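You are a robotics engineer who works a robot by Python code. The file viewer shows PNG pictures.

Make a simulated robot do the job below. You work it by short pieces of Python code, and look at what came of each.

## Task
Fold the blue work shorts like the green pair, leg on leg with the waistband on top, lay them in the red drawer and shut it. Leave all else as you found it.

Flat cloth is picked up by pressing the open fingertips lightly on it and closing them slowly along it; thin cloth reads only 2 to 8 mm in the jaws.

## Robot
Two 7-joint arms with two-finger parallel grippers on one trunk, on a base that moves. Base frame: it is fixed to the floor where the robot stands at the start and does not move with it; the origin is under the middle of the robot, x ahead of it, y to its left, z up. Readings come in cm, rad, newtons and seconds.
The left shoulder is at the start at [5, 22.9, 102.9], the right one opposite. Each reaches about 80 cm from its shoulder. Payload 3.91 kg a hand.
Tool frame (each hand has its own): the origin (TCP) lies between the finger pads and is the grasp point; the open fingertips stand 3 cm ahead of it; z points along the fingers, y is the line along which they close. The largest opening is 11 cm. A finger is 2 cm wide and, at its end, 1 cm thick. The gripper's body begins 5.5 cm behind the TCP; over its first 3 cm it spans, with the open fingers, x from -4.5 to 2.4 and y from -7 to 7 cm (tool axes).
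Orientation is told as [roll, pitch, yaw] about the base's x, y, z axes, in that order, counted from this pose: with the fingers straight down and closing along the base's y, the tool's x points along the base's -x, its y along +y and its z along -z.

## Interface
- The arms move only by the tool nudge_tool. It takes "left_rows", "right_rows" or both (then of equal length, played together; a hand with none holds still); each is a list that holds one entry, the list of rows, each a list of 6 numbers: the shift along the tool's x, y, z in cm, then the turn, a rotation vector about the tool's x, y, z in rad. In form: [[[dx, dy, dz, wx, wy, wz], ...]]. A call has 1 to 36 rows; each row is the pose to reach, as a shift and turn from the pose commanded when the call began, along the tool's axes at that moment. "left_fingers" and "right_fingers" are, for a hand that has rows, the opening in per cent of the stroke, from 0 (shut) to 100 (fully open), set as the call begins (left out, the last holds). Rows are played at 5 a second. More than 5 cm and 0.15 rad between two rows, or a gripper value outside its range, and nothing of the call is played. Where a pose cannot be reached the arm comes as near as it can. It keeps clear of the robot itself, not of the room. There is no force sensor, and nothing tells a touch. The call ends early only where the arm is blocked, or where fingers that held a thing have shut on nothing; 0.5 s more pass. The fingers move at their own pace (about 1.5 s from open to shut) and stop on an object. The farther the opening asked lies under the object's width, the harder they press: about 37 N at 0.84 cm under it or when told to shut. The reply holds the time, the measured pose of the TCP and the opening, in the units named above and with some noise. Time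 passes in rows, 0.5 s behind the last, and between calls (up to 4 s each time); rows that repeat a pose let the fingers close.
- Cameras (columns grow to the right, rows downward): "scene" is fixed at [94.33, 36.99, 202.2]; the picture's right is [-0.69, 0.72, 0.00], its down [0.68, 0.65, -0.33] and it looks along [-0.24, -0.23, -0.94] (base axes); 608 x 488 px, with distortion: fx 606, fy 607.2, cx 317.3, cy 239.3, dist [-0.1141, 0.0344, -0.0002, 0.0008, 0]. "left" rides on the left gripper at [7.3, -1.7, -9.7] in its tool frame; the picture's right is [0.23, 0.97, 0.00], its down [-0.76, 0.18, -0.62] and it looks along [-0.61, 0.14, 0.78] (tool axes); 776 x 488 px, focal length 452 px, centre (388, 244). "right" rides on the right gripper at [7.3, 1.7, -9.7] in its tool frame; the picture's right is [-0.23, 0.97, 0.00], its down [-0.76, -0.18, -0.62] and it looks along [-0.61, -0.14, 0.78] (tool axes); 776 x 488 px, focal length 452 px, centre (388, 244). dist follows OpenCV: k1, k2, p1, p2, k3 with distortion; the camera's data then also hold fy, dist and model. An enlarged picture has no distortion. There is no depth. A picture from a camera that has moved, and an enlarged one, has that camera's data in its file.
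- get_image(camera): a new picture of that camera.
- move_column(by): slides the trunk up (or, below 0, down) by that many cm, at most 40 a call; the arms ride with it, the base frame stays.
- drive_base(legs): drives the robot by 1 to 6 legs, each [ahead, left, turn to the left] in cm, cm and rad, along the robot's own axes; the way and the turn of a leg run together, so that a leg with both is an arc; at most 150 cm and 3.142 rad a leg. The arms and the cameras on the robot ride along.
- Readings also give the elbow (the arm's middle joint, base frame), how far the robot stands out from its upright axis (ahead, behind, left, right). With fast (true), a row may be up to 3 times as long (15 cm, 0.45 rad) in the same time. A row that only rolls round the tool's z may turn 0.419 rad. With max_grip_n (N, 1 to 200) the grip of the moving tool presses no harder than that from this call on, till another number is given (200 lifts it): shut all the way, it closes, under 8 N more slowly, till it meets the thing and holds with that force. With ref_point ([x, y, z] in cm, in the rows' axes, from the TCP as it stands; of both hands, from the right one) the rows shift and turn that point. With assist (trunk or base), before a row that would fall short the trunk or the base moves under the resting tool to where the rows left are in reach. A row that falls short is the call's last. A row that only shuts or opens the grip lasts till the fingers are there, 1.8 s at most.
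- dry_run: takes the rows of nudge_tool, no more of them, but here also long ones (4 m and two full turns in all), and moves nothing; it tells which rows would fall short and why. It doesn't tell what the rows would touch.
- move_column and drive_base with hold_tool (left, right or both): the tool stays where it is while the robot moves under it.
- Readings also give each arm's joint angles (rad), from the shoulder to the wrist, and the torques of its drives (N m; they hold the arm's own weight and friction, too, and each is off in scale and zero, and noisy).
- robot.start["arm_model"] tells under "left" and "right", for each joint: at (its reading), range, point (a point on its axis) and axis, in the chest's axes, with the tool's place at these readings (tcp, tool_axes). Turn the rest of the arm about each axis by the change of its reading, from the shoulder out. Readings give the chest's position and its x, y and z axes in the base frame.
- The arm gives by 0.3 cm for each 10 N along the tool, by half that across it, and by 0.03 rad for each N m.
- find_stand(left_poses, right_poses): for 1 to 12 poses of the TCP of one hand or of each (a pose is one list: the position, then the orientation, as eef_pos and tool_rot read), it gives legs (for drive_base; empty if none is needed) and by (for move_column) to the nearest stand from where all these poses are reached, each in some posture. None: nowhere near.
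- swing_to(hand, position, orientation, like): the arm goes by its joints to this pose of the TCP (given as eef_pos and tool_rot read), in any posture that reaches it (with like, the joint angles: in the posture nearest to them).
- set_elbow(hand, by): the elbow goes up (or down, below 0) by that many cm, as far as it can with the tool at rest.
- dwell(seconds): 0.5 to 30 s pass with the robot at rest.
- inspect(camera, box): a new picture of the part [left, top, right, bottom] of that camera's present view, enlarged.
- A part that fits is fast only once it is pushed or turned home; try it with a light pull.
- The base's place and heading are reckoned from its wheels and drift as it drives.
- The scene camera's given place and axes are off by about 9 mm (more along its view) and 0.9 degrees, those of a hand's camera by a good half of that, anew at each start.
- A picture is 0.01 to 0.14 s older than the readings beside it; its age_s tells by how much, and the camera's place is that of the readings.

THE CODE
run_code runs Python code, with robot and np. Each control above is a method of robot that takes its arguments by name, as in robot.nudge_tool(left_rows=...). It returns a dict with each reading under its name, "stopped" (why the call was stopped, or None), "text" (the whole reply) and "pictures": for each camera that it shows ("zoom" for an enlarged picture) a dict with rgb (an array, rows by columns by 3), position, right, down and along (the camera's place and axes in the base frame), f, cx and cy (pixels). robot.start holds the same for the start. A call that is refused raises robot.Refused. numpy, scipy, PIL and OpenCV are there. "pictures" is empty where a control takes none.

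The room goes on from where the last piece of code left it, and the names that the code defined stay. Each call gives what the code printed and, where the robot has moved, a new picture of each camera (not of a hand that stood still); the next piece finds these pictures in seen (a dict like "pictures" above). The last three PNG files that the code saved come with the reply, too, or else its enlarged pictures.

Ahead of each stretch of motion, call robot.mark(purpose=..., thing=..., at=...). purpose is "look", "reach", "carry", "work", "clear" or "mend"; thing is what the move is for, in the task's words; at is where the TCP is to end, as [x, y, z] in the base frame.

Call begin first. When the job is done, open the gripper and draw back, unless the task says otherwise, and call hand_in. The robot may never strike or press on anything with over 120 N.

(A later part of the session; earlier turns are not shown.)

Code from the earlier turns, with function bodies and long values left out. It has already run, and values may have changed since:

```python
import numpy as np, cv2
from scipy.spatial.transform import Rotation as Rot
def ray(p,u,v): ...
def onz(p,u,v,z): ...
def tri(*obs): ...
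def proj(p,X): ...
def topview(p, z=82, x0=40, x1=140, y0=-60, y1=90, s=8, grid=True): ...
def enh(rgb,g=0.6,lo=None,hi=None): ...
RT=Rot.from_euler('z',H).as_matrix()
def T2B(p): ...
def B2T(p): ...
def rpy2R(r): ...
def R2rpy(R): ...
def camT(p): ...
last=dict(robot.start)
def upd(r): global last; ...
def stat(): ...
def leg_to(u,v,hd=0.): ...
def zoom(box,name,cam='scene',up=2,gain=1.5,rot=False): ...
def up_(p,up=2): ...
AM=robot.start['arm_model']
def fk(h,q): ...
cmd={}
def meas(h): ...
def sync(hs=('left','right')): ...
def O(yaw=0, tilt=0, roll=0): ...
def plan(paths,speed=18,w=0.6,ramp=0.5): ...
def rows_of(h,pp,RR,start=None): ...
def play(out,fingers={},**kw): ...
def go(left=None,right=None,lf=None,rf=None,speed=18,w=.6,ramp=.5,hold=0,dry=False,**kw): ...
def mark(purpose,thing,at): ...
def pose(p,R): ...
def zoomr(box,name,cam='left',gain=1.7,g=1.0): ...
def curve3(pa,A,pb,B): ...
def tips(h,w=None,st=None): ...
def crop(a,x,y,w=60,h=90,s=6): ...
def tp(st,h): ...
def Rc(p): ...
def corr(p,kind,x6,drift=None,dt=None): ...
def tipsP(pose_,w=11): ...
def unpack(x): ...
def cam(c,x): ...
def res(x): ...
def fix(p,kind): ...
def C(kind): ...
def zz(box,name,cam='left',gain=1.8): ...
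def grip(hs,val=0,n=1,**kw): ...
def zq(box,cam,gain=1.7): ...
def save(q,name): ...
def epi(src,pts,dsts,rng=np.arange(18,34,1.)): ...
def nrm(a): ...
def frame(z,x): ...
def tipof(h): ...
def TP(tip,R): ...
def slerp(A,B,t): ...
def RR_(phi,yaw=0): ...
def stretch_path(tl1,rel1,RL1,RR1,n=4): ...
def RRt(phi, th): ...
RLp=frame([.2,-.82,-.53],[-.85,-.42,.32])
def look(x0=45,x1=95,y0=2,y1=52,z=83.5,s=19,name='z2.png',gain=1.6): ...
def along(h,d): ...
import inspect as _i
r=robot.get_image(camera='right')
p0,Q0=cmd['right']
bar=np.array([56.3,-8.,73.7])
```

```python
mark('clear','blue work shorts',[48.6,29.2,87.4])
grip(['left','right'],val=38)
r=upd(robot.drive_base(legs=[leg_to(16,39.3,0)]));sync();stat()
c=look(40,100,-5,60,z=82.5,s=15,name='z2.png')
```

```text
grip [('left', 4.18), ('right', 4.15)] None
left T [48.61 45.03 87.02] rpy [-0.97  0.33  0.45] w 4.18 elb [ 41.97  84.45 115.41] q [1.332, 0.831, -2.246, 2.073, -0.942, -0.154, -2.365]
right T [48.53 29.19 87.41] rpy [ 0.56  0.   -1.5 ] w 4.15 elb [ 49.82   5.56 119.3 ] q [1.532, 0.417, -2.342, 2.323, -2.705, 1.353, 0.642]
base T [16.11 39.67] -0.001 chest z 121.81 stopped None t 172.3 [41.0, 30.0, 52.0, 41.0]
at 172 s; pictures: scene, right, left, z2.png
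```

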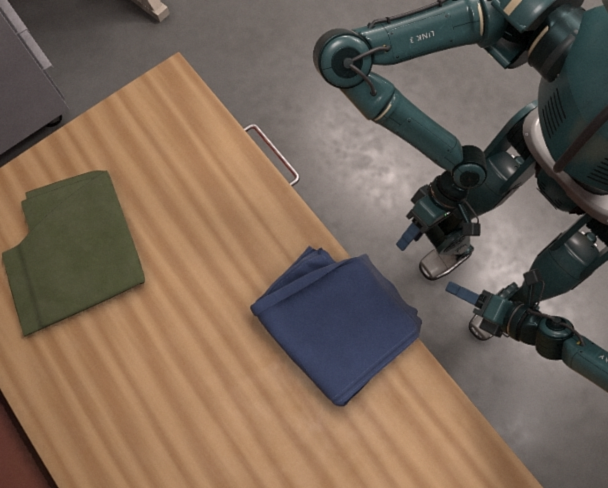

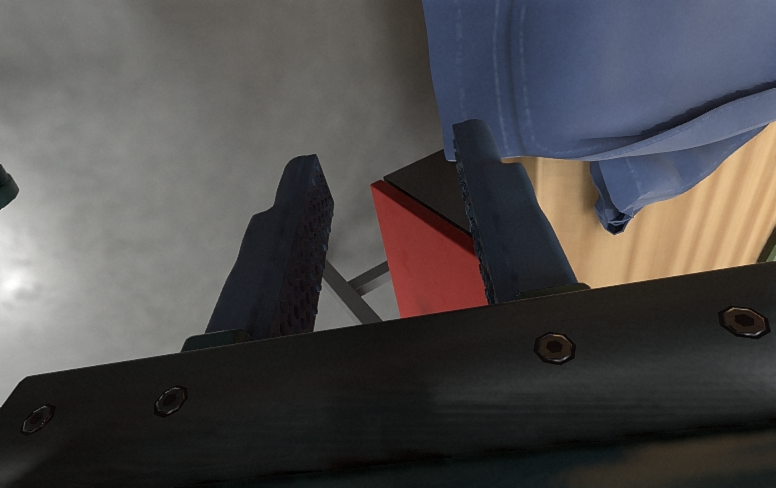

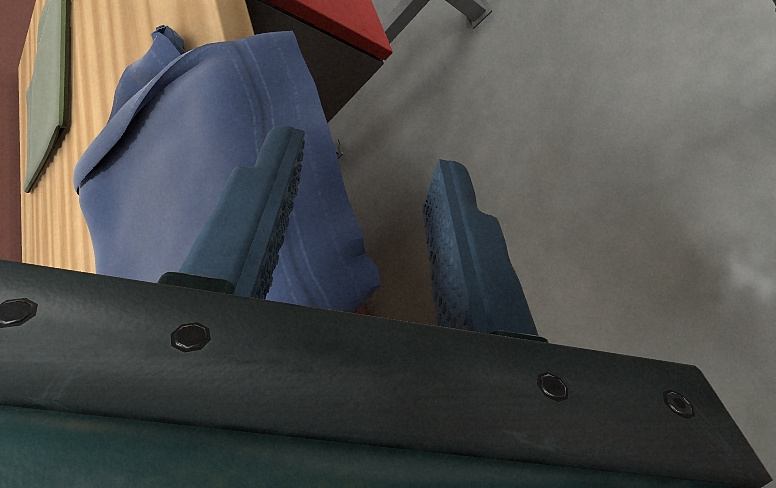

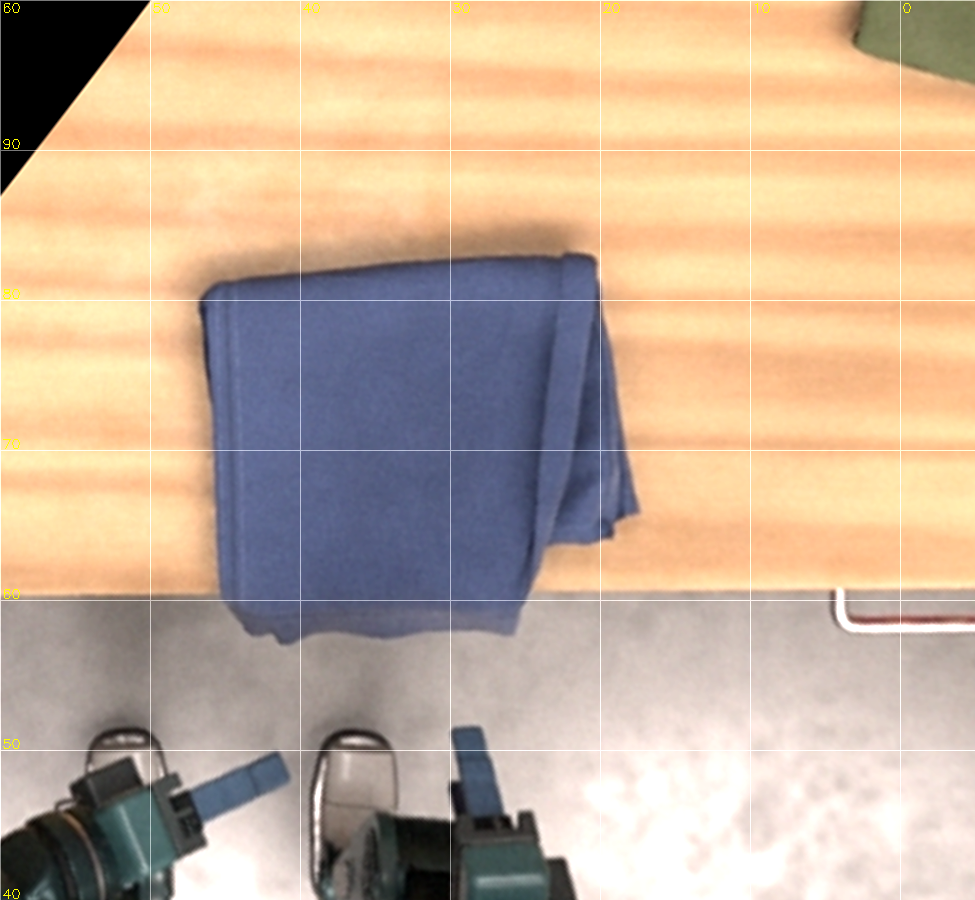

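```python
p0,Q0=cmd['right']
for phi in (35,45):
    Rh=RR_(phi);z=Rh[:,2]
    g=bar-1.3*z
    path=[(np.array([49,15,82.]),RR_(phi-3,0)),(g-7*z,Rh),(g,Rh),(g+np.array([-20,0,0]),Rh),(g+np.array([-42,0,0]),Rh)]
    print(phi);go(right=path,dry=True)
```

```text
35
dry 27 right hand would fall short: row 4, 5, 6, 7, 8, 9, 10, 11, 12, 13, 14, 15, 16, 26, 27 (row 4: joint 3, 5 at its end (1 is at the shoulder); short by 3.7 cm and 0.017 rad; another posture of the arm reaches the last pose; with assist the robot looks for a place from which the rows are in reach)
45
dry 27 right hand would fall short: row 3, 4, 5, 6, 7, 8, 9, 10, 11, 12, 13, 14, 15, 16, 17, 18, 19, 20, 21, 22, 23, 24, 25, 26, 27 (row 3: joint 3, 5 at its end (1 is at the shoulder); short by 2.1 cm and 0.035 rad; another posture of the arm reaches the last pose; with assist the robot looks for a place from which the rows are in reach)
at 172 s; pictures: scene
```

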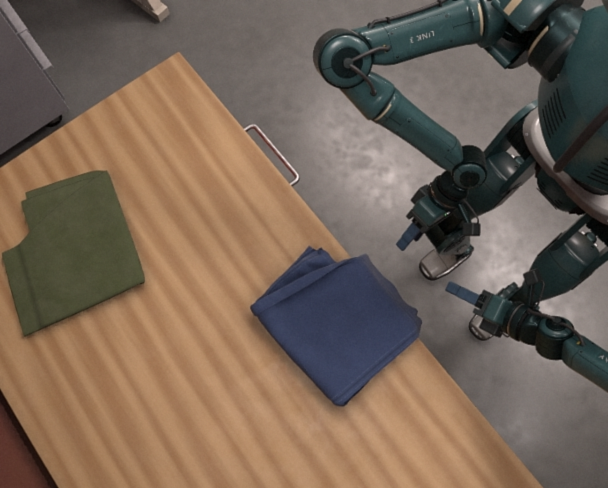

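```python
from scipy.optimize import least_squares
def chest(base=None,hd=0.,cz=None):
    if base is None:
        cp=B2T(np.array(last['chest position'],float));CA=RT.T@np.array(last['chest axes']).T
        return cp,CA
    return np.array([base[0],base[1],cz]),Rot.from_euler('z',hd).as_matrix()
def fkT(h,q,ch):
    p,R,pts=fk(h,q);return ch[0]+ch[1]@p,ch[1]@R,[ch[0]+ch[1]@x for x in pts]
ch=chest();print(ch)
print(fkT('right',last['right_joint angles'],ch)[:2],meas('right'))
def ik(h,p,R,q0,ch,reg=0.02):
    rg=np.array(AM[h]['range'])
    def f(q):
        pp,RR,_=fkT(h,q,ch);return np.r_[(pp-p)/10,Rot.from_matrix(RR@R.T).as_rotvec(),reg*(q-q0)]
    s=least_squares(f,np.clip(q0,rg[:,0]+.021,rg[:,1]-.021),bounds=(rg[:,0]+.02,rg[:,1]-.02),max_nfev=60)
    e=f(s.x);return s.x,np.linalg.norm(e[:3])*10,np.linalg.norm(e[3:6])
def allik(h,p,R,ch,n=25,seed=0):
    rg=np.array(AM[h]['range']);rs=np.random.RandomState(seed);out=[]
    for i in range(n):
        q,ep,ea=ik(h,p,R,rs.uniform(rg[:,0],rg[:,1]),ch,reg=1e-4)
        if ep<.2 and ea<.01: out.append(q)
    return out
np.set_printoptions(precision=2,suppress=True,linewidth=160)
Rh=RR_(35);g=bar-1.3*Rh[:,2]
for du in (0,-38):
    print('du',du)
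    for q in sorted(allik('right',g+[du,0,0],Rh,ch,n=30),key=lambda q:q[2]):
        print(q,'elb',fkT('right',q,ch)[2][3])
```

```text
(array([ 15.91,  39.6 , 121.81]), array([[ 1., -0., -0.],
       [ 0.,  1., -0.],
       [ 0.,  0.,  1.]]))
(array([48.56, 29.15, 87.39]), array([[-0.07,  0.85,  0.53],
       [ 1.  ,  0.06,  0.04],
       [ 0.  ,  0.53, -0.85]])) (array([48.53, 29.19, 87.41]), array([[-0.07,  0.85,  0.53],
       [ 1.  ,  0.06,  0.04],
       [ 0.  ,  0.53, -0.85]]))
du 0
[ 1.12  1.28 -2.17  1.54  2.84  0.24  0.46] elb [ 30.02 -12.46 116.21]
[ 0.99  1.3  -2.01  1.54 -0.17 -0.23 -2.86] elb [ 29.03 -12.63 115.59]
[ 0.94  1.3  -1.94  1.54 -0.12 -0.23 -2.93] elb [ 28.64 -12.67 115.33]
[ 0.9   1.31 -1.89  1.54 -0.08 -0.23 -2.98] elb [ 28.38 -12.7  115.16]
[ 0.9   1.31 -1.89  1.54 -0.08 -0.23 -2.98] elb [ 28.38 -12.7  115.16]
[ 0.9   1.31 -1.89  1.54 -0.08 -0.23 -2.98] elb [ 28.38 -12.7  115.16]
[ 0.63  1.32 -1.55  1.54  0.16 -0.23  2.98] elb [ 26.75 -12.78 113.99]
[ 0.43  1.31 -1.3   1.54 -2.82  0.24 -0.38] elb [ 25.57 -12.73 113.07]
[ 0.26  1.29 -1.09  1.54 -2.69  0.26 -0.57] elb [ 24.53 -12.6  112.18]
[ 0.13  1.27 -0.91  1.54 -2.59  0.28 -0.72] elb [ 23.56 -12.4  111.29]
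[ 0.03  1.24 -0.78  1.54  0.62 -0.31  2.31] elb [ 22.79 -12.17 110.53]
[-0.1   1.19 -0.58  1.54 -2.42  0.35 -1.01] elb [ 21.41 -11.6  109.05]
[-0.28  0.96 -0.16  1.54  0.85 -0.53  1.71] elb [ 17.86  -8.51 103.94]
[-0.29  0.95 -0.15  1.54  0.85 -0.54  1.7 ] elb [ 17.76  -8.34 103.73]
[-0.29  0.93 -0.13  1.54  0.85 -0.55  1.68] elb [ 17.59  -8.07 103.39]
[-0.29  0.67  0.15  1.54 -2.33  0.76 -1.77] elb [16.09 -2.77 98.11]
[-0.25  0.53  0.28  1.54  0.77 -0.86  1.24] elb [16.33  0.47 95.74]
[ 0.22 -0.08  1.03  1.54 -2.83  1.28 -2.67] elb [28.61 17.39 91.72]
[ 0.26 -0.1   1.08  1.54  0.28 -1.3   0.43] elb [29.7  18.01 92.04]
[ 0.41 -0.16  1.28  1.54  0.15 -1.33  0.26] elb [33.78 19.81 93.7 ]
[ 0.63 -0.19  1.55  1.54 -0.02 -1.35  0.02] elb [39.12 20.79 96.96]
[ 0.77 -0.18  1.73  1.54 -0.14 -1.34 -0.13] elb [42.27 20.51 99.54]
[ 0.98 -0.12  1.99  1.54  2.84  1.29  2.79] elb [ 46.25  18.78 103.92]
[ 1.07 -0.08  2.1   1.54  2.77  1.26  2.7 ] elb [ 47.63  17.53 105.93]
[1.34 0.16 2.48 1.54 2.54 1.08 2.34] elb [ 50.19  10.58 113.32]
du -38
[ 0.4   1.41 -2.5   1.74  1.81  1.18  1.29] elb [ 21.89 -13.71 115.62]
[ 0.4   1.41 -2.49  1.74 -1.33 -1.18 -1.85] elb [ 21.87 -13.71 115.61]
[ 0.39  1.41 -2.48  1.74 -1.33 -1.17 -1.85] elb [ 21.84 -13.71 115.63]
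[ 0.19  1.44 -2.25  1.74  1.78  1.13  1.28] elb [ 20.81 -13.84 116.21]
[ 0.11  1.45 -2.16  1.74 -1.37 -1.12 -1.86] elb [ 20.48 -13.86 116.37]
[ 0.09  1.45 -2.13  1.74 -1.37 -1.12 -1.86] elb [ 20.4  -13.87 116.41]
[-0.14  1.47 -1.88  1.74  1.75  1.09  1.27] elb [ 19.67 -13.91 116.78]
[-0.67  1.47 -1.31  1.74 -1.44 -1.03 -1.88] elb [ 18.2  -13.92 117.44]
[-1.13  1.43 -0.79  1.74  1.66  0.97  1.25] elb [ 16.5  -13.81 118.14]
[-1.13  0.07  0.79  1.74  1.65 -0.77  0.13] elb [ -6.33  13.03 107.42]
[-1.1   0.04  0.83  1.74  1.6  -0.82  0.14] elb [ -5.93  14.   106.49]
[-1.08  0.03  0.85  1.74 -1.57  0.84 -2.98] elb [ -5.76  14.38 106.12]
[-1.08  0.03  0.85  1.74 -1.57  0.84 -2.98] elb [ -5.76  14.38 106.12]
[-1.   -0.04  0.95  1.74  1.5  -0.95  0.14] elb [ -4.49  16.34 103.99]
[2.91 1.67 1.36 1.74 1.74 1.08 1.27] elb [ 19.4  -13.92 116.92]
[2.81 1.67 1.47 1.74 1.73 1.07 1.27] elb [ 19.13 -13.93 117.04]
[2.77 1.67 1.51 1.74 1.73 1.06 1.27] elb [ 19.01 -13.93 117.1 ]
[-0.48 -0.23  1.52  1.74  1.08 -1.49 -0.03] elb [ 6.97 21.76 94.54]
[2.69 1.67 1.59 1.74 1.72 1.06 1.27] elb [ 18.82 -13.93 117.19]
[2.66 1.67 1.63 1.74 1.72 1.05 1.26] elb [ 18.73 -13.93 117.23]
[-0.05 -0.15  1.99  1.74  0.68 -1.84 -0.31] elb [18.74 19.51 90.96]
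[-0.03 -0.14  2.01  1.74  0.66 -1.85 -0.33] elb [19.29 19.27 90.9 ]
[ 0.21  0.01  2.27  1.74  0.33 -1.99 -0.6 ] elb [26.07 14.93 91.23]
at 172 s; pictures: none, as the robot has not moved
```

```python
import io,contextlib,time
def dry(**k):
    with contextlib.redirect_stdout(io.StringIO()):
        r=go(dry=True,**k)
    return r['text']
def RH(phi,psi,yaw=0): return RR_(phi,yaw)@Rot.from_euler('y',psi,degrees=True).as_matrix()
print(RH(35,20)[:,2])
t0=time.time()
for phi in (20,30,40,55):
    for psi in (-40,-25,-10,10,25,40):
        Rh=RH(phi,psi);z=Rh[:,2];g=bar-1.3*z
        path=[(np.array([48.5,15,84.]),slerp(Q0,Rh,.6)),(g-7*z,Rh),(g,Rh),(g+np.array([-20,0,0]),Rh),(g+np.array([-38,0,0]),Rh)]
        print(phi,psi,dry(right=path)[:190])
print(time.time()-t0)
```

```text
[ 0.54  0.34 -0.77]
20 -40 right hand would fall short: row 18, 19, 20, 21, 22, 23, 24, 25 (row 18: joint 3, 5 at its end (1 is at the shoulder); short by 4.6 cm and 0.017 rad; another posture of the arm reaches the l
20 -25 right hand would fall short: row 17, 18, 19, 20, 21, 22, 23, 24, 25 (row 17: joint 3, 5 at its end (1 is at the shoulder); short by 3.7 cm and 0.017 rad; another posture of the arm reaches t
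20 -10 right hand would fall short: row 18 (row 18: joint 5 at its end (1 is at the shoulder); short by 0.7 cm and 0.0 rad; another posture of the arm reaches the last pose; with assist the robot l
20 10 right hand would fall short: row 22, 23, 24, 25, 26, 27 (row 22: joint 3, 7 at its end (1 is at the shoulder); short by 3.5 cm and 0.0 rad; another posture of the arm reaches the last pose; 
20 25 right hand would fall short: row 20 (row 20: joint 7 at its end (1 is at the shoulder); short by 0.9 cm and 0.0 rad; another posture of the arm reaches the last pose; with assist the robot l
20 40 every row is in reach
30 -40 right hand would fall short: row 16, 17, 18, 19, 20, 21, 22, 23, 24, 25 (row 16: joint 3, 5 at its end (1 is at the shoulder); short by 3.3 cm and 0.017 rad; another posture of the arm reach
30 -25 right hand would fall short: row 7, 8, 9, 10, 11, 12, 13, 14, 15, 16, 17, 18, 19, 20, 21, 22, 23, 24, 25 (row 7: joint 3, 5 at its end (1 is at the shoulder); short by 1.1 cm and 0.017 rad; 
30 -10 right hand would fall short: row 5, 6, 7, 8, 9, 10 (row 5: joint 3, 5 at its end (1 is at the shoulder); short by 3.3 cm and 0.017 rad; another posture of the arm reaches the last pose; with
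30 10 right hand would fall short: row 3, 4, 5, 6, 7, 8, 9, 10 (row 3: joint 3, 5 at its end (1 is at the shoulder); short by 1.3 cm and 0.017 rad; another posture of the arm reaches the last pose
30 25 right hand would fall short: row 3, 4, 5, 6, 7, 8, 9, 10, 11, 12 (row 3: joint 3, 5 at its end (1 is at the shoulder); short by 2.4 cm and 0.052 rad; another posture of the arm reaches the l
30 40 right hand would fall short: row 3, 4, 5, 6, 7, 8, 9, 10, 11, 12, 13, 14, 15 (row 3: joint 3, 5 at its end (1 is at the shoulder); short by 3.1 cm and 0.087 rad; another posture of the arm r
40 -40 right hand would fall short: row 8, 9, 10, 11, 12, 13, 14, 15, 16, 17, 18, 19, 20, 21, 22, 23, 24, 25 (row 8: joint 3, 5 at its end (1 is at the shoulder); short by 1.3 cm and 0.017 rad; ano
40 -25 right hand would fall short: row 5, 6, 7, 8, 9, 10, 11, 12, 13, 14, 15, 16, 17, 18, 19, 20, 21, 22, 23, 24, 25 (row 5: joint 3, 5 at its end (1 is at the shoulder); short by 1.4 cm and 0.017
40 -10 right hand would fall short: row 4, 5, 6, 7, 8, 9, 10, 11, 12, 13, 14, 15, 16, 17, 18, 19, 20, 21, 22, 23, 24, 25, 26 (row 4: joint 3, 5 at its end (1 is at the shoulder); short by 2.5 cm an
40 10 right hand would fall short: row 3, 4, 5, 6, 7, 8, 9, 10, 11, 12, 13, 14, 15, 16, 17, 18, 19, 20, 21, 22, 23, 24, 25, 26 (row 3: joint 3, 5 at its end (1 is at the shoulder); short by 2.3 cm
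40 25 right hand would fall short: row 3, 4, 5, 6, 7, 8, 9, 10, 11, 12, 13, 14, 15, 16, 17, 18, 19, 20, 21, 22, 23, 24, 25, 26, 27 (row 3: joint 3, 5 at its end (1 is at the shoulder); short by 3.
40 40 right hand would fall short: row 3, 4, 5, 6, 7, 8, 9, 10, 11, 12, 13, 14, 15, 16, 17, 18, 19, 20, 21, 22, 23, 24, 25, 26, 27, 28 (row 3: joint 3, 5 at its end (1 is at the shoulder); short b
55 -40 right hand would fall short: row 6, 7, 8, 9, 10, 11, 12, 13, 14, 15, 16, 17, 18, 19, 20, 21, 22, 23, 24, 25 (row 6: joint 3, 5 at its end (1 is at the shoulder); short by 2.4 cm and 0.052 ra
55 -25 right hand would fall short: row 4, 5, 6, 7, 8, 9, 10, 11, 12, 13, 14, 15, 16, 17, 18, 19, 20, 21, 22, 23, 24, 25 (row 4: joint 3, 5 at its end (1 is at the shoulder); short by 2.6 cm and 0.
55 -10 right hand would fall short: row 3, 4, 5, 6, 7, 8, 9, 10, 11, 12, 13, 14, 15, 16, 17, 18, 19, 20, 21, 22, 23, 24, 25, 26 (row 3: joint 3, 5 at its end (1 is at the shoulder); short by 1.2 cm
55 10 right hand would fall short: row 3, 4, 5, 6, 7, 8, 9, 10, 11, 12, 13, 14, 15, 16, 17, 18, 19, 20, 21, 22, 23, 24, 25, 26, 27 (row 3: joint 3, 5 at its end (1 is at the shoulder); short by 2.
55 25 right hand would fall short: row 3, 4, 5, 6, 7, 8, 9, 10, 11, 12, 13, 14, 15, 16, 17, 18, 19, 20, 21, 22, 23, 24, 25, 26, 27 (row 3: joint 3, 5 at its end (1 is at the shoulder); short by 3.
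55 40 right hand would fall short: row 2, 3, 4, 5, 6, 7, 8, 9, 10, 11, 12, 13, 14, 15, 16, 17, 18, 19, 20, 21, 22, 23, 24, 25, 26, 27, 28 (row 2: joint 3, 5 at its end (1 is at the shoulder); shor
4.817940711975098
at 172 s; pictures: scene
```

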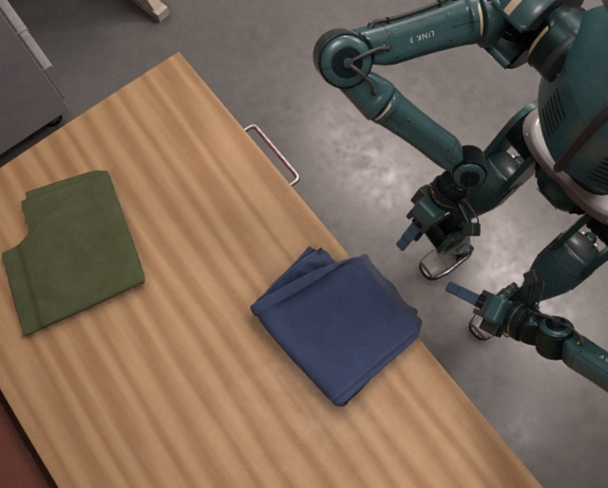

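```python
qn=np.array(last['right_joint angles'])
for phi in (45,60,75):
    Rh=RR_(phi);z=Rh[:,2];g=bar-1.0*z
    print('phi',phi)
    for du in (0,-20,-38):
        q,ep,ea=ik('right',g+[du,0,0],Rh,np.array([.5,1.2,-1.7,1.4,-1.4,-.8,-1.8]),ch,reg=.003)
        print(du,q,round(ep,2),fkT('right',q,ch)[2][3])
    qt,ep,ea=ik('right',g-8*z,Rh,np.array([.6,1.2,-1.8,1.4,-1.4,-.8,-1.8]),ch,reg=.003)
    path=[]
    for s in np.linspace(0,1,7)[1:]:
        p,R,pts=fkT('right',qn+(qt-qn)*s,ch);path.append((p,R));print('   ',p,'z',R[:,2],'x',R[:,0])
    path+=[(g,Rh),(g+np.array([-38,0,0]),Rh)]
    print(dry(right=path)[:220])
```

```text
phi 45
0 [ 0.77  1.29 -1.84  1.52 -0.87 -0.36 -2.23] 0.0 [ 27.9  -12.51 113.92]
-20 [ 0.32  1.48 -1.88  1.76 -1.28 -0.81 -1.94] 0.0 [ 21.86 -14.   117.29]
-38 [-0.06  1.34 -2.05  1.61 -1.41 -1.35 -1.81] 0.0 [ 19.57 -13.08 113.14]
    [43.35 27.55 82.39] z [ 0.12  0.08 -0.99] x [-0.22  0.97  0.05]
    [39.94 27.68 80.55] z [-0.15  0.31 -0.94] x [-0.25  0.91  0.34]
    [40.88 26.91 80.23] z [-0.13  0.58 -0.81] x [-0.2   0.78  0.59]
    [45.43 21.6  79.63] z [ 0.15  0.68 -0.72] x [-0.19  0.73  0.65]
    [49.84  9.57 78.78] z [ 0.51  0.48 -0.71] x [-0.17  0.87  0.46]
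    [49.94 -8.   80.06] z [ 0.71  0.   -0.71] x [-0.  1.  0.]
every row is in reach
phi 60
0 [ 0.53  1.23 -1.7   1.42 -1.27 -0.66 -1.89] 0.0 [ 27.07 -11.77 111.04]
-20 [ 0.21  1.35 -1.88  1.6  -1.4  -1.17 -1.83] 0.0 [ 22.18 -13.09 113.15]
-38 [-0.21  1.18 -1.95  1.38 -1.43 -1.64 -1.74] 0.0 [ 17.42 -11.2  108.66]
    [43.35 29.07 81.59] z [ 0.14  0.15 -0.98] x [-0.2   0.97  0.12]
    [40.21 29.84 78.99] z [-0.1   0.4  -0.91] x [-0.21  0.89  0.41]
    [41.27 28.79 77.88] z [-0.03  0.65 -0.76] x [-0.16  0.75  0.65]
    [45.41 22.63 76.62] z [ 0.28  0.71 -0.65] x [-0.17  0.7   0.69]
    [48.98  9.76 75.77] z [ 0.65  0.47 -0.6 ] x [-0.17  0.86  0.49]
    [48.51 -8.   78.2 ] z [ 0.87  0.   -0.5 ] x [0. 1. 0.]
right hand would fall short: row 34, 35, 36 (row 34: joint 1, 5 at its end (1 is at the shoulder); short by 1.1 cm and 0.0 rad; another posture of the arm reaches the last pose; with assist the robot looks for a place fr
phi 75
0 [ 0.43  1.1  -1.69  1.23 -1.43 -0.99 -1.73] 0.0 [ 27.43  -9.98 107.31]
-20 [ 0.09  1.19 -1.82  1.37 -1.46 -1.47 -1.75] 0.0 [ 21.65 -11.29 108.39]
-38 [-0.33  1.   -1.83  1.09 -1.45 -1.86 -1.65] 0.0 [ 14.6   -8.32 104.56]
    [43.23 30.68 80.64] z [ 0.12  0.2  -0.97] x [-0.2   0.96  0.17]
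    [40.41 32.57 77.51] z [-0.09  0.49 -0.87] x [-0.18  0.85  0.5 ]
    [42.19 31.68 75.84] z [ 0.02  0.74 -0.67] x [-0.13  0.67  0.73]
    [46.72 24.55 73.9 ] z [ 0.39  0.75 -0.53] x [-0.17  0.63  0.76]
    [49.6  10.24 72.81] z [ 0.77  0.46 -0.44] x [-0.19  0.83  0.53]
    [47.61 -8.   76.03] z [ 0.97  0.   -0.26] x [0. 1. 0.]
every row is in reach
at 172 s; pictures: scene
```

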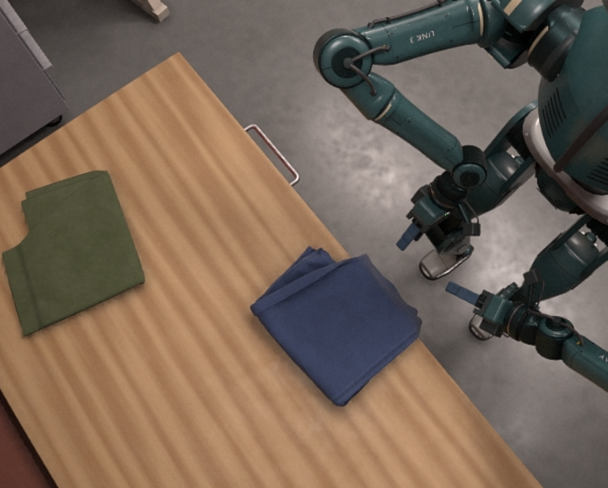

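```python
import itertools
Rh=RR_(45);z=Rh[:,2];g=bar-1.3*z;pre=g-7*z
res_=[]
def ang(A,B): return np.degrees(Rot.from_matrix(A@B.T).magnitude())
for a1,b1,a2,b2,u1 in itertools.product((5,15),(0,15,28),(15,30),(12,24,34),(47,)):
    R1=RH(a1,b1);R2=RH(a2,b2)
    path=[(np.array([u1,22,84.]),R1),(np.array([u1+1,7,81.]),R2),(pre,Rh),(g,Rh),(g+np.array([-38,0,0]),Rh)]
    t=dry(right=path,speed=25,w=.7)
    res_.append((ang(Q0,R1)+ang(R1,R2)+ang(R2,Rh),a1,b1,a2,b2,t[:110]))
for x in sorted(res_): print(x)
```

```text
(np.float64(55.78257052803882), 15, 0, 30, 12, 'right hand would fall short: row 32, 33, 34, 35, 36 (row 32: joint 1 at its end (1 is at the shoulder); short ')
(np.float64(56.384510574531646), 15, 15, 30, 12, 'right hand would fall short: row 32, 33, 34, 35, 36 (row 32: joint 1, 5 at its end (1 is at the shoulder); sho')
(np.float64(57.16098957452586), 15, 15, 15, 12, 'right hand would fall short: row 16, 33, 34, 35, 36 (row 16: joint 5 at its end (1 is at the shoulder); short ')
(np.float64(61.66651312601656), 15, 0, 15, 12, 'right hand would fall short: row 15, 33, 34, 35, 36 (row 15: joint 5 at its end (1 is at the shoulder); short ')
(np.float64(67.62435376983674), 15, 15, 30, 24, 'right hand would fall short: row 33, 34, 35, 36 (row 33: joint 1 at its end (1 is at the shoulder); short by 7')
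(np.float64(69.1470302878144), 15, 15, 15, 24, 'right hand would fall short: row 17, 33, 34, 35, 36 (row 17: joint 5 at its end (1 is at the shoulder); short ')
(np.float64(72.61360603166565), 15, 28, 30, 12, 'right hand would fall short: row 33, 34, 35, 36 (row 33: joint 1, 5 at its end (1 is at the shoulder); short b')
(np.float64(73.12437727414978), 5, 15, 15, 12, 'right hand would fall short: row 17, 33, 34, 35, 36 (row 17: joint 5 at its end (1 is at the shoulder); short ')
(np.float64(73.7732311563567), 15, 28, 15, 24, 'right hand would fall short: row 18, 19, 20, 21, 22, 23, 24, 25, 26, 27, 28, 29, 30, 31, 32, 33, 34, 35, 36 (r')
(np.float64(73.89379643067076), 15, 0, 30, 24, 'right hand would fall short: row 33, 34, 35, 36 (row 33: joint 1, 5 at its end (1 is at the shoulder); short b')
(np.float64(74.12157779496187), 5, 0, 30, 12, 'right hand would fall short: row 33, 34, 35, 36 (row 33: joint 1, 5 at its end (1 is at the shoulder); short b')
(np.float64(74.78982216806568), 5, 15, 30, 12, 'right hand would fall short: row 33, 34, 35, 36 (row 33: joint 1, 5 at its end (1 is at the shoulder); short b')
(np.float64(75.11274857831441), 5, 0, 15, 12, 'right hand would fall short: row 17, 33, 34, 35, 36 (row 17: joint 5 at its end (1 is at the shoulder); short ')
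(np.float64(75.2921756341259), 15, 28, 30, 24, 'right hand would fall short: row 33, 34, 35, 36 (row 33: joint 1, 5 at its end (1 is at the shoulder); short b')
(np.float64(79.65255383930511), 15, 0, 15, 24, 'right hand would fall short: row 16, 33, 34, 35, 36 (row 16: joint 5 at its end (1 is at the shoulder); short ')
(np.float64(79.78719044306814), 15, 28, 15, 12, 'right hand would fall short: row 17, 33, 34, 35, 36 (row 17: joint 5 at its end (1 is at the shoulder); short ')
(np.float64(82.1171794440906), 5, 15, 15, 24, 'right hand would fall short: row 17, 33, 34, 35, 36 (row 17: joint 5 at its end (1 is at the shoulder); short ')
(np.float64(82.57533034905094), 15, 28, 15, 34, "right hand would fall short: row 18 (row 18: the arm can't take that pose from this posture; short by 1.3 cm a")
(np.float64(83.13814548212531), 15, 15, 30, 34, 'every row is in reach')
(np.float64(84.74878272399987), 15, 28, 30, 34, 'every row is in reach')
(np.float64(85.21530296522052), 5, 15, 30, 24, 'right hand would fall short: row 33, 34, 35, 36 (row 33: joint 1, 5 at its end (1 is at the shoulder); short b')
(np.float64(85.94912948050865), 15, 15, 15, 34, "right hand would fall short: row 17 (row 17: the arm can't take that pose from this posture; short by 1.7 cm a")
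(np.float64(86.77166360898391), 5, 28, 30, 12, 'right hand would fall short: row 33, 34, 35, 36 (row 33: joint 1, 5 at its end (1 is at the shoulder); short b')
(np.float64(86.98516313354682), 5, 28, 15, 24, 'right hand would fall short: row 18, 33, 34, 35, 36 (row 18: joint 5 at its end (1 is at the shoulder); short ')
(np.float64(89.0813818420703), 5, 28, 15, 12, 'right hand would fall short: row 18, 33, 34, 35, 36 (row 18: joint 5 at its end (1 is at the shoulder); short ')
(np.float64(90.01026638116699), 5, 0, 30, 24, 'right hand would fall short: row 33, 34, 35, 36 (row 33: joint 1, 5 at its end (1 is at the shoulder); short b')
(np.float64(91.46177891548315), 5, 0, 15, 24, 'right hand would fall short: row 17, 33, 34, 35, 36 (row 17: joint 5 at its end (1 is at the shoulder); short ')
(np.float64(91.5273850429104), 5, 28, 30, 24, 'right hand would fall short: row 33, 34, 35, 36 (row 33: joint 1, 5 at its end (1 is at the shoulder); short b')
(np.float64(91.55122350239245), 15, 0, 30, 34, 'every row is in reach')
(np.float64(94.6768018378854), 5, 28, 15, 34, "right hand would fall short: row 19 (row 19: the arm can't take that pose from this posture; short by 1.1 cm a")
(np.float64(96.45465303199934), 15, 0, 15, 34, 'right hand would fall short: row 33, 34, 35, 36 (row 33: joint 1, 5 at its end (1 is at the shoulder); short b')
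(np.float64(96.9228150764619), 5, 15, 15, 34, 'every row is in reach')
(np.float64(98.80648337788588), 5, 15, 30, 34, 'every row is in reach')
(np.float64(100.74192355305192), 5, 28, 30, 34, 'every row is in reach')
(np.float64(106.29850159629294), 5, 0, 30, 34, 'every row is in reach')
(np.float64(107.69050818055076), 5, 0, 15, 34, "right hand would fall short: row 18, 33, 34, 35, 36 (row 18: the arm can't take that pose from this posture; s")
at 172 s; pictures: scene
```

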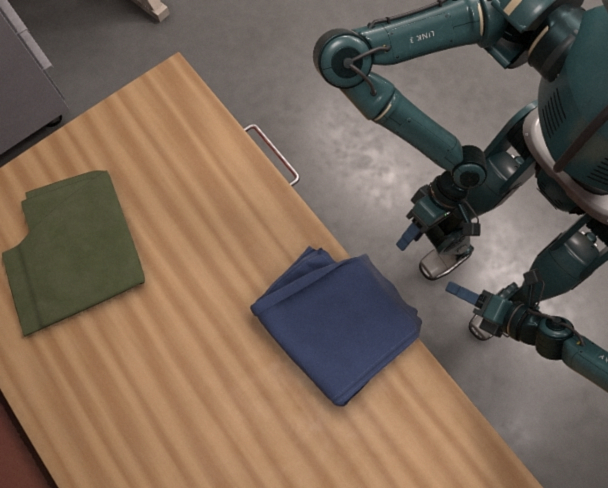

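```python
mark('reach','red drawer handle',g)
path=[(np.array([47,22,84.]),RH(15,15)),(np.array([48,7,81.]),RH(30,34)),(pre,Rh)]
go(right=path,rf=28,speed=25,w=.7);stat()
print(dry(right=[(g,Rh),(g+np.array([-40,0,0]),Rh)]))
```

```text
right at [50.43 -8.06 79.51] err [ 0.   -0.06 -0.06] aerr 0.003 w 3.04
left T [48.59 45.04 86.99] rpy [-0.97  0.33  0.45] w 4.18 elb [ 41.91  84.45 115.38] q [1.332, 0.833, -2.246, 2.075, -0.941, -0.155, -2.365]
right T [50.43 -8.06 79.51] rpy [ 0.78  0.   -1.57] w 3.04 elb [ 23.13 -14.15 119.01] q [0.853, 1.518, -1.93, 1.791, -0.838, -0.394, -2.321]
base T [16.07 39.68] -0.001 chest z 121.79 stopped None t 176.3 [39.0, 30.0, 52.0, 59.0]
every row is in reach
at 176 s; pictures: scene, right
```

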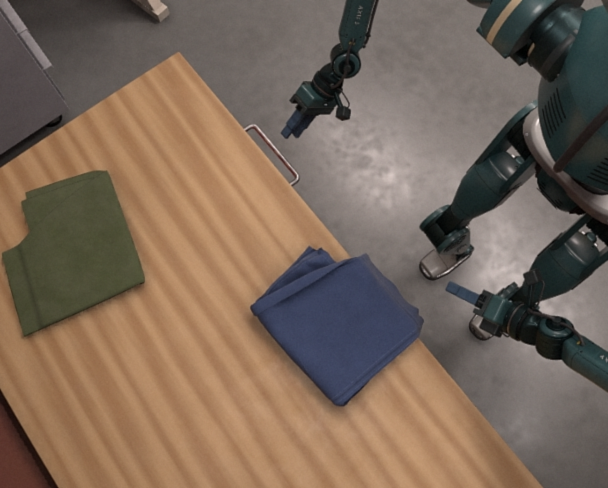

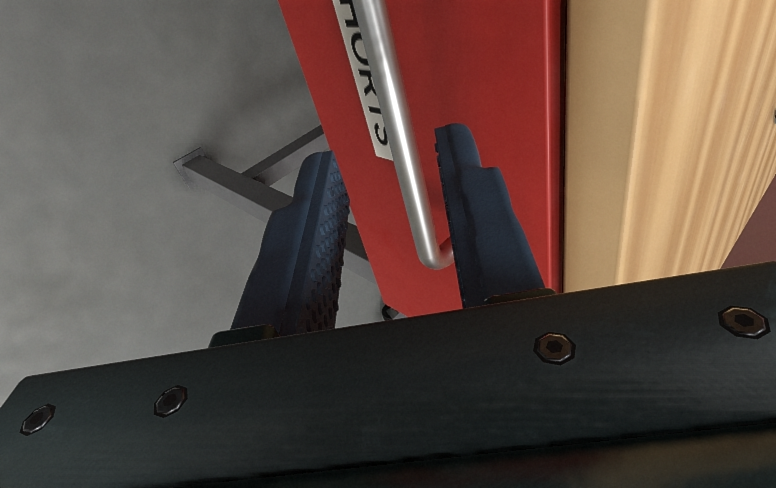

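```python
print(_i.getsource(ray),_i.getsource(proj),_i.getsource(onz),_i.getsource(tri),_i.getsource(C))
cr=C('right');cs=C('scene')
for v in (-2,-5,-8,-11,-14):
    print(v,proj(cr,np.array([56.3,v,73.7])),proj(cs,np.array([56.3,v,73.7])))
```

```text
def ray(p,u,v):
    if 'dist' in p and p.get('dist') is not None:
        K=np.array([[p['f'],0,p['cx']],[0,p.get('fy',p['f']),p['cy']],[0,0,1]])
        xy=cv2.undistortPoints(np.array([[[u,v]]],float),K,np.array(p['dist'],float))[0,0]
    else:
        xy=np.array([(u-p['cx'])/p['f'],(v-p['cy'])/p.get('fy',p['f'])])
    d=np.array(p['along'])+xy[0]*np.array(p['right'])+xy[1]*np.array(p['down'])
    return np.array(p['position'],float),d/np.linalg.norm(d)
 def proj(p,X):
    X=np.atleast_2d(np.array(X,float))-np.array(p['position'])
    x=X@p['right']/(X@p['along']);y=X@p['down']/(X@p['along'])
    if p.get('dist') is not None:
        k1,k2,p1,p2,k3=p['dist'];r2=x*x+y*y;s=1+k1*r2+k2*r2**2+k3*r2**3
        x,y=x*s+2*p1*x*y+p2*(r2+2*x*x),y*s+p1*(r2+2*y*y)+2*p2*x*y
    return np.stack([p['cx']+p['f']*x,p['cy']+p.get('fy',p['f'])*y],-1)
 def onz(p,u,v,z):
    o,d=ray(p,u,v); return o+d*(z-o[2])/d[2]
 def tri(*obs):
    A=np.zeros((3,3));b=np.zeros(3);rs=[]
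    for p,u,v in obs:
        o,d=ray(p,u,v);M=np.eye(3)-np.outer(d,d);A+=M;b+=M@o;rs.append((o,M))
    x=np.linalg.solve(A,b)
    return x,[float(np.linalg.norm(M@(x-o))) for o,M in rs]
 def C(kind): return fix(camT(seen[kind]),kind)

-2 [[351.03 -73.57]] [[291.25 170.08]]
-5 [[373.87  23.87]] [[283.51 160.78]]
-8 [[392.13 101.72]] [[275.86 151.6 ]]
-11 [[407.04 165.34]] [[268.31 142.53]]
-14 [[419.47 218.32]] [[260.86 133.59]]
at 176 s; pictures: none, as the robot has not moved
```

```python
go(right=[(g,Rh)],speed=12)
grip(['right'],0)
print(last['right_joint torques'])
if 0.6<last['right_gripper_width']<1.6:
    mark('work','red drawer',g+[-24,0,0])
    go(right=[(g+[-2,0,0],Rh),(g+[-24,0,0],Rh)],speed=[6,15]);stat();print(last['right_joint torques'])
```

```text
right at [55.34 -7.99 74.59] err [-0.04  0.01 -0.03] aerr 0.004 w 3.04
grip [('right', 1.16)] None
[6.4, 9.44, 3.04, -0.59, 0.01, -0.1, 0.24]
right at [31.7  -8.41 74.95] err [ 0.32 -0.41  0.33] aerr 0.016 w 1.16
left T [48.58 45.06 86.97] rpy [-0.97  0.33  0.45] w 4.18 elb [ 41.89  84.45 115.29] q [1.332, 0.833, -2.246, 2.073, -0.942, -0.155, -2.365]
right T [31.7  -8.41 74.95] rpy [ 0.8  -0.01 -1.57] w 1.16 elb [ 21.73 -14.05 117.4 ] q [0.372, 1.489, -2.059, 1.758, -1.332, -0.951, -1.902]
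base T [16.07 39.68] -0.001 chest z 121.8 stopped None t 181.4 [36.0, 30.0, 52.0, 59.0]
[-3.92, 7.44, -2.62, 2.85, -0.37, 1.9, 0.12]
at 181 s; pictures: scene, right
```

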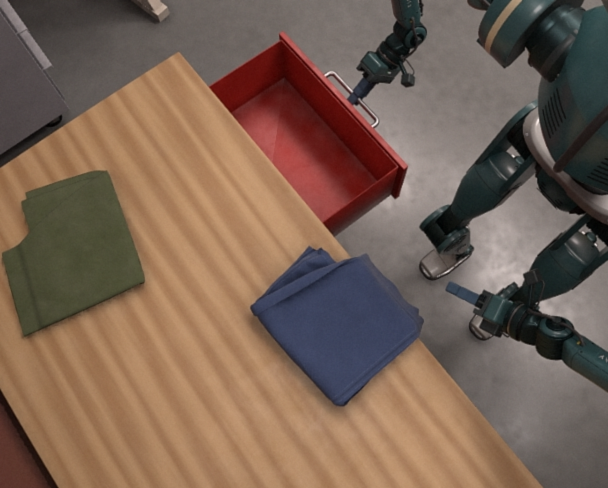

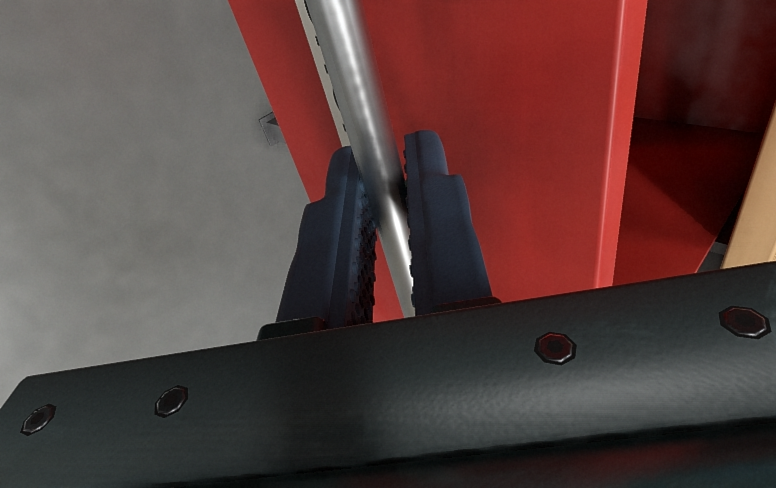

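```python
r=robot.get_image(camera='left');cl=fix(camT(r['pictures']['left']),'left');save(np.clip(r['pictures']['left']['rgb']*1.8,0,255).astype(np.uint8),'l.png')
qs=zq([190,20,430,250],'scene',1.6);save(qs,'zs.png')
c=look(25,70,-38,22,z=76.5,s=16,name='z2.png')
```

```text
at 181 s; pictures: l.png, zs.png, z2.png
```

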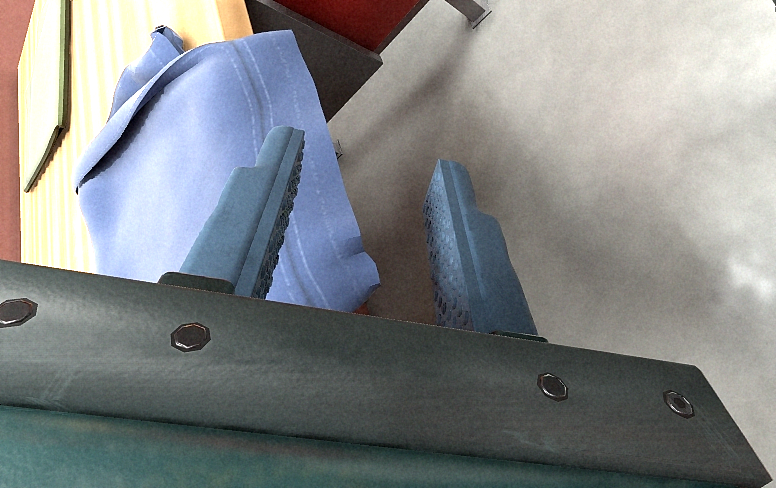

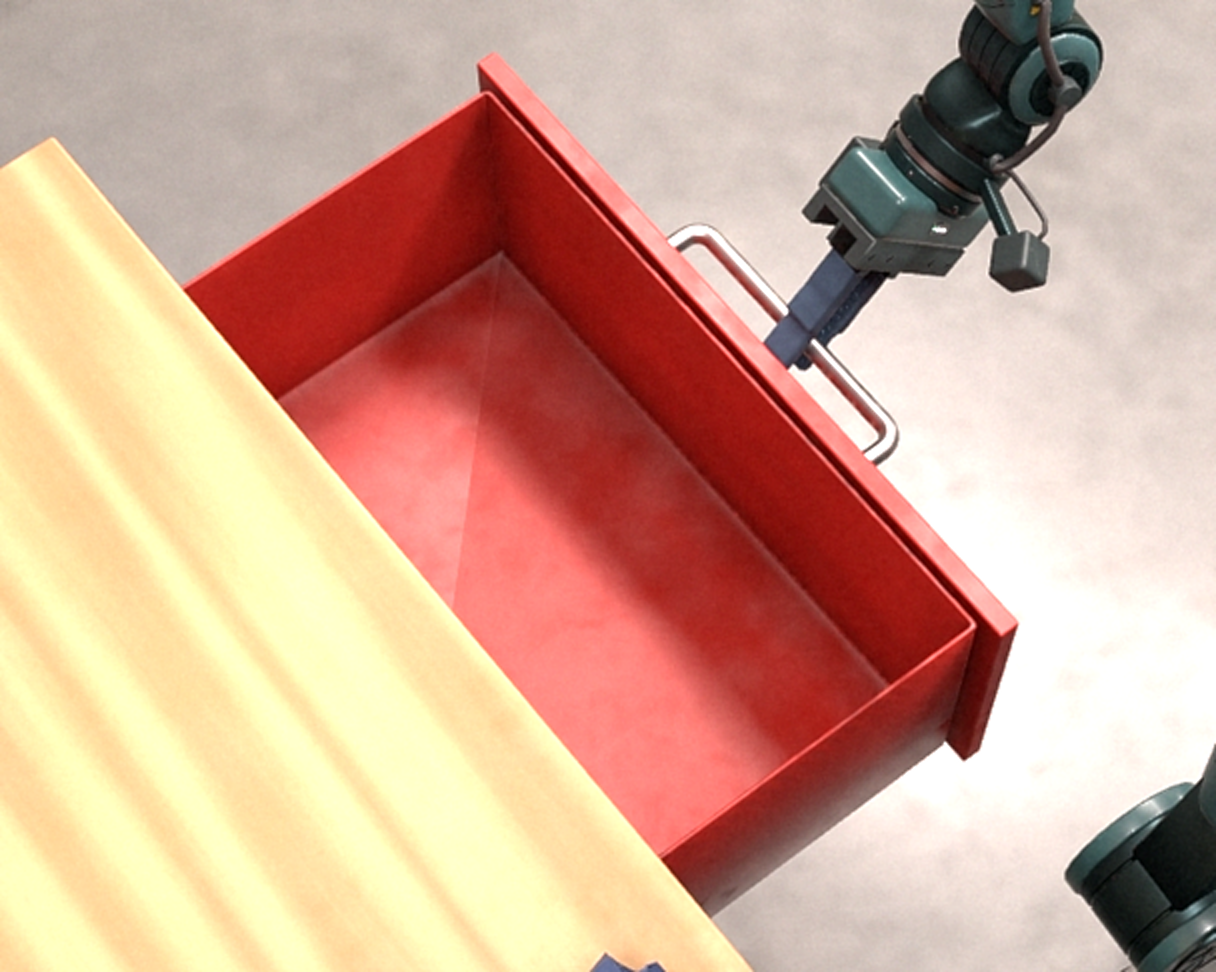

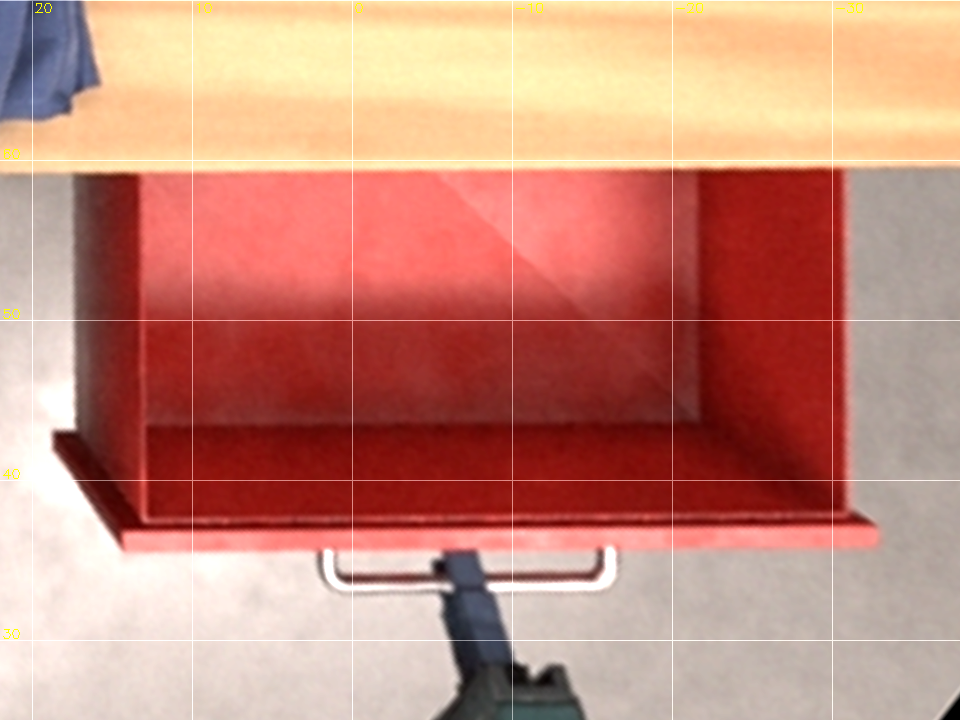

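```python
def hp(d): return g+np.array([-d,-0.02*d,0.1])
mark('work','red drawer',hp(37))
for d,sp in ((31,7),(32.8,5),(34.6,5),(36.4,5),(38.0,5)):
    ok=go(right=[(hp(d),Rh)],speed=sp,ramp=.3)
    e=meas('right')[0]-hp(d);print(d,'out',g[0]-meas('right')[0][0],last['right_joint torques'])
    if not ok or e[0]>0.62: break
stat()
```

```text
right at [24.62 -8.55 74.97] err [0.24 0.07 0.25] aerr 0.016 w 1.16
31 out 30.761173113690806 [-5.12, 13.27, -3.48, -0.33, 0.4, 1.02, 0.31]
right at [22.83 -8.59 74.99] err [0.25 0.06 0.27] aerr 0.017 w 1.16
32.8 out 32.55293225355966 [-5.04, 13.2, -3.71, -0.96, 0.5, 0.96, 0.27]
right at [20.99 -8.59 74.99] err [0.21 0.11 0.27] aerr 0.016 w 1.16
34.6 out 34.39283389770364 [-5.08, 13.48, -4.1, -0.08, 0.42, 1.18, 0.28]
right at [19.19 -8.64 75.  ] err [0.21 0.08 0.28] aerr 0.017 w 1.16
36.4 out 36.19306583538545 [-5.6, 13.97, -3.86, -0.54, 0.57, 1.15, 0.2]
right at [17.54 -8.66 75.01] err [0.16 0.1  0.29] aerr 0.017 w 1.16
38.0 out 37.83778116982744 [-5.64, 12.8, -3.87, -0.08, 0.48, 1.66, 0.14]
left T [48.6  45.12 86.98] rpy [-0.97  0.33  0.45] w 4.18 elb [ 41.91  84.44 115.39] q [1.332, 0.833, -2.246, 2.073, -0.941, -0.155, -2.365]
right T [17.54 -8.66 75.01] rpy [ 0.8  -0.01 -1.57] w 1.16 elb [ 20.27 -13.14 113.12] q [0.047, 1.34, -2.19, 1.599, -1.393, -1.393, -1.796]
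base T [16.07 39.68] -0.001 chest z 121.79 stopped None t 187.7 [36.0, 30.0, 52.0, 58.0]
at 188 s; pictures: scene, right
```

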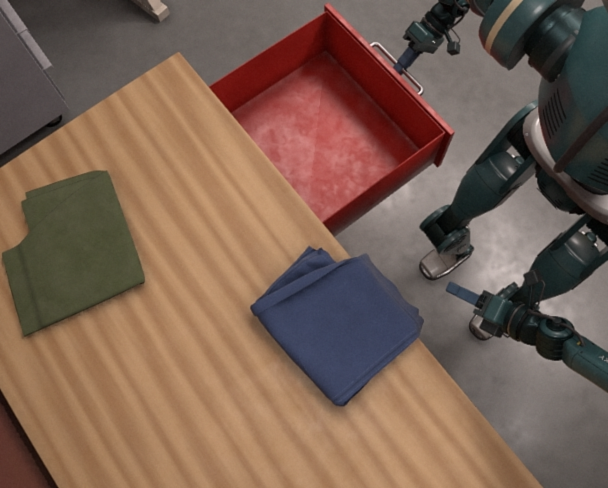

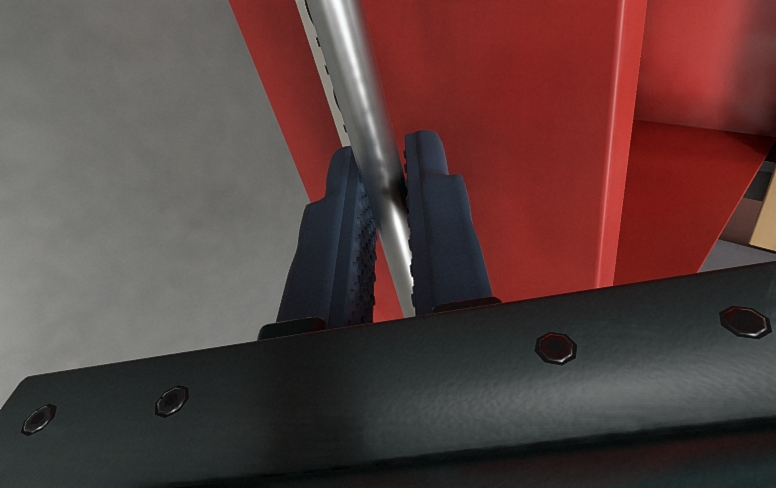

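```python
c=look(12,70,-38,52,z=77,s=12,name='z2.png',gain=1.4)
qs=zq([200,0,470,250],'scene',1.6);save(qs,'zs.png')
qp=zq([235,235,445,415],'scene',2.0);save(qp,'zp.png')
```

```text
at 188 s; pictures: z2.png, zs.png, zp.png
```

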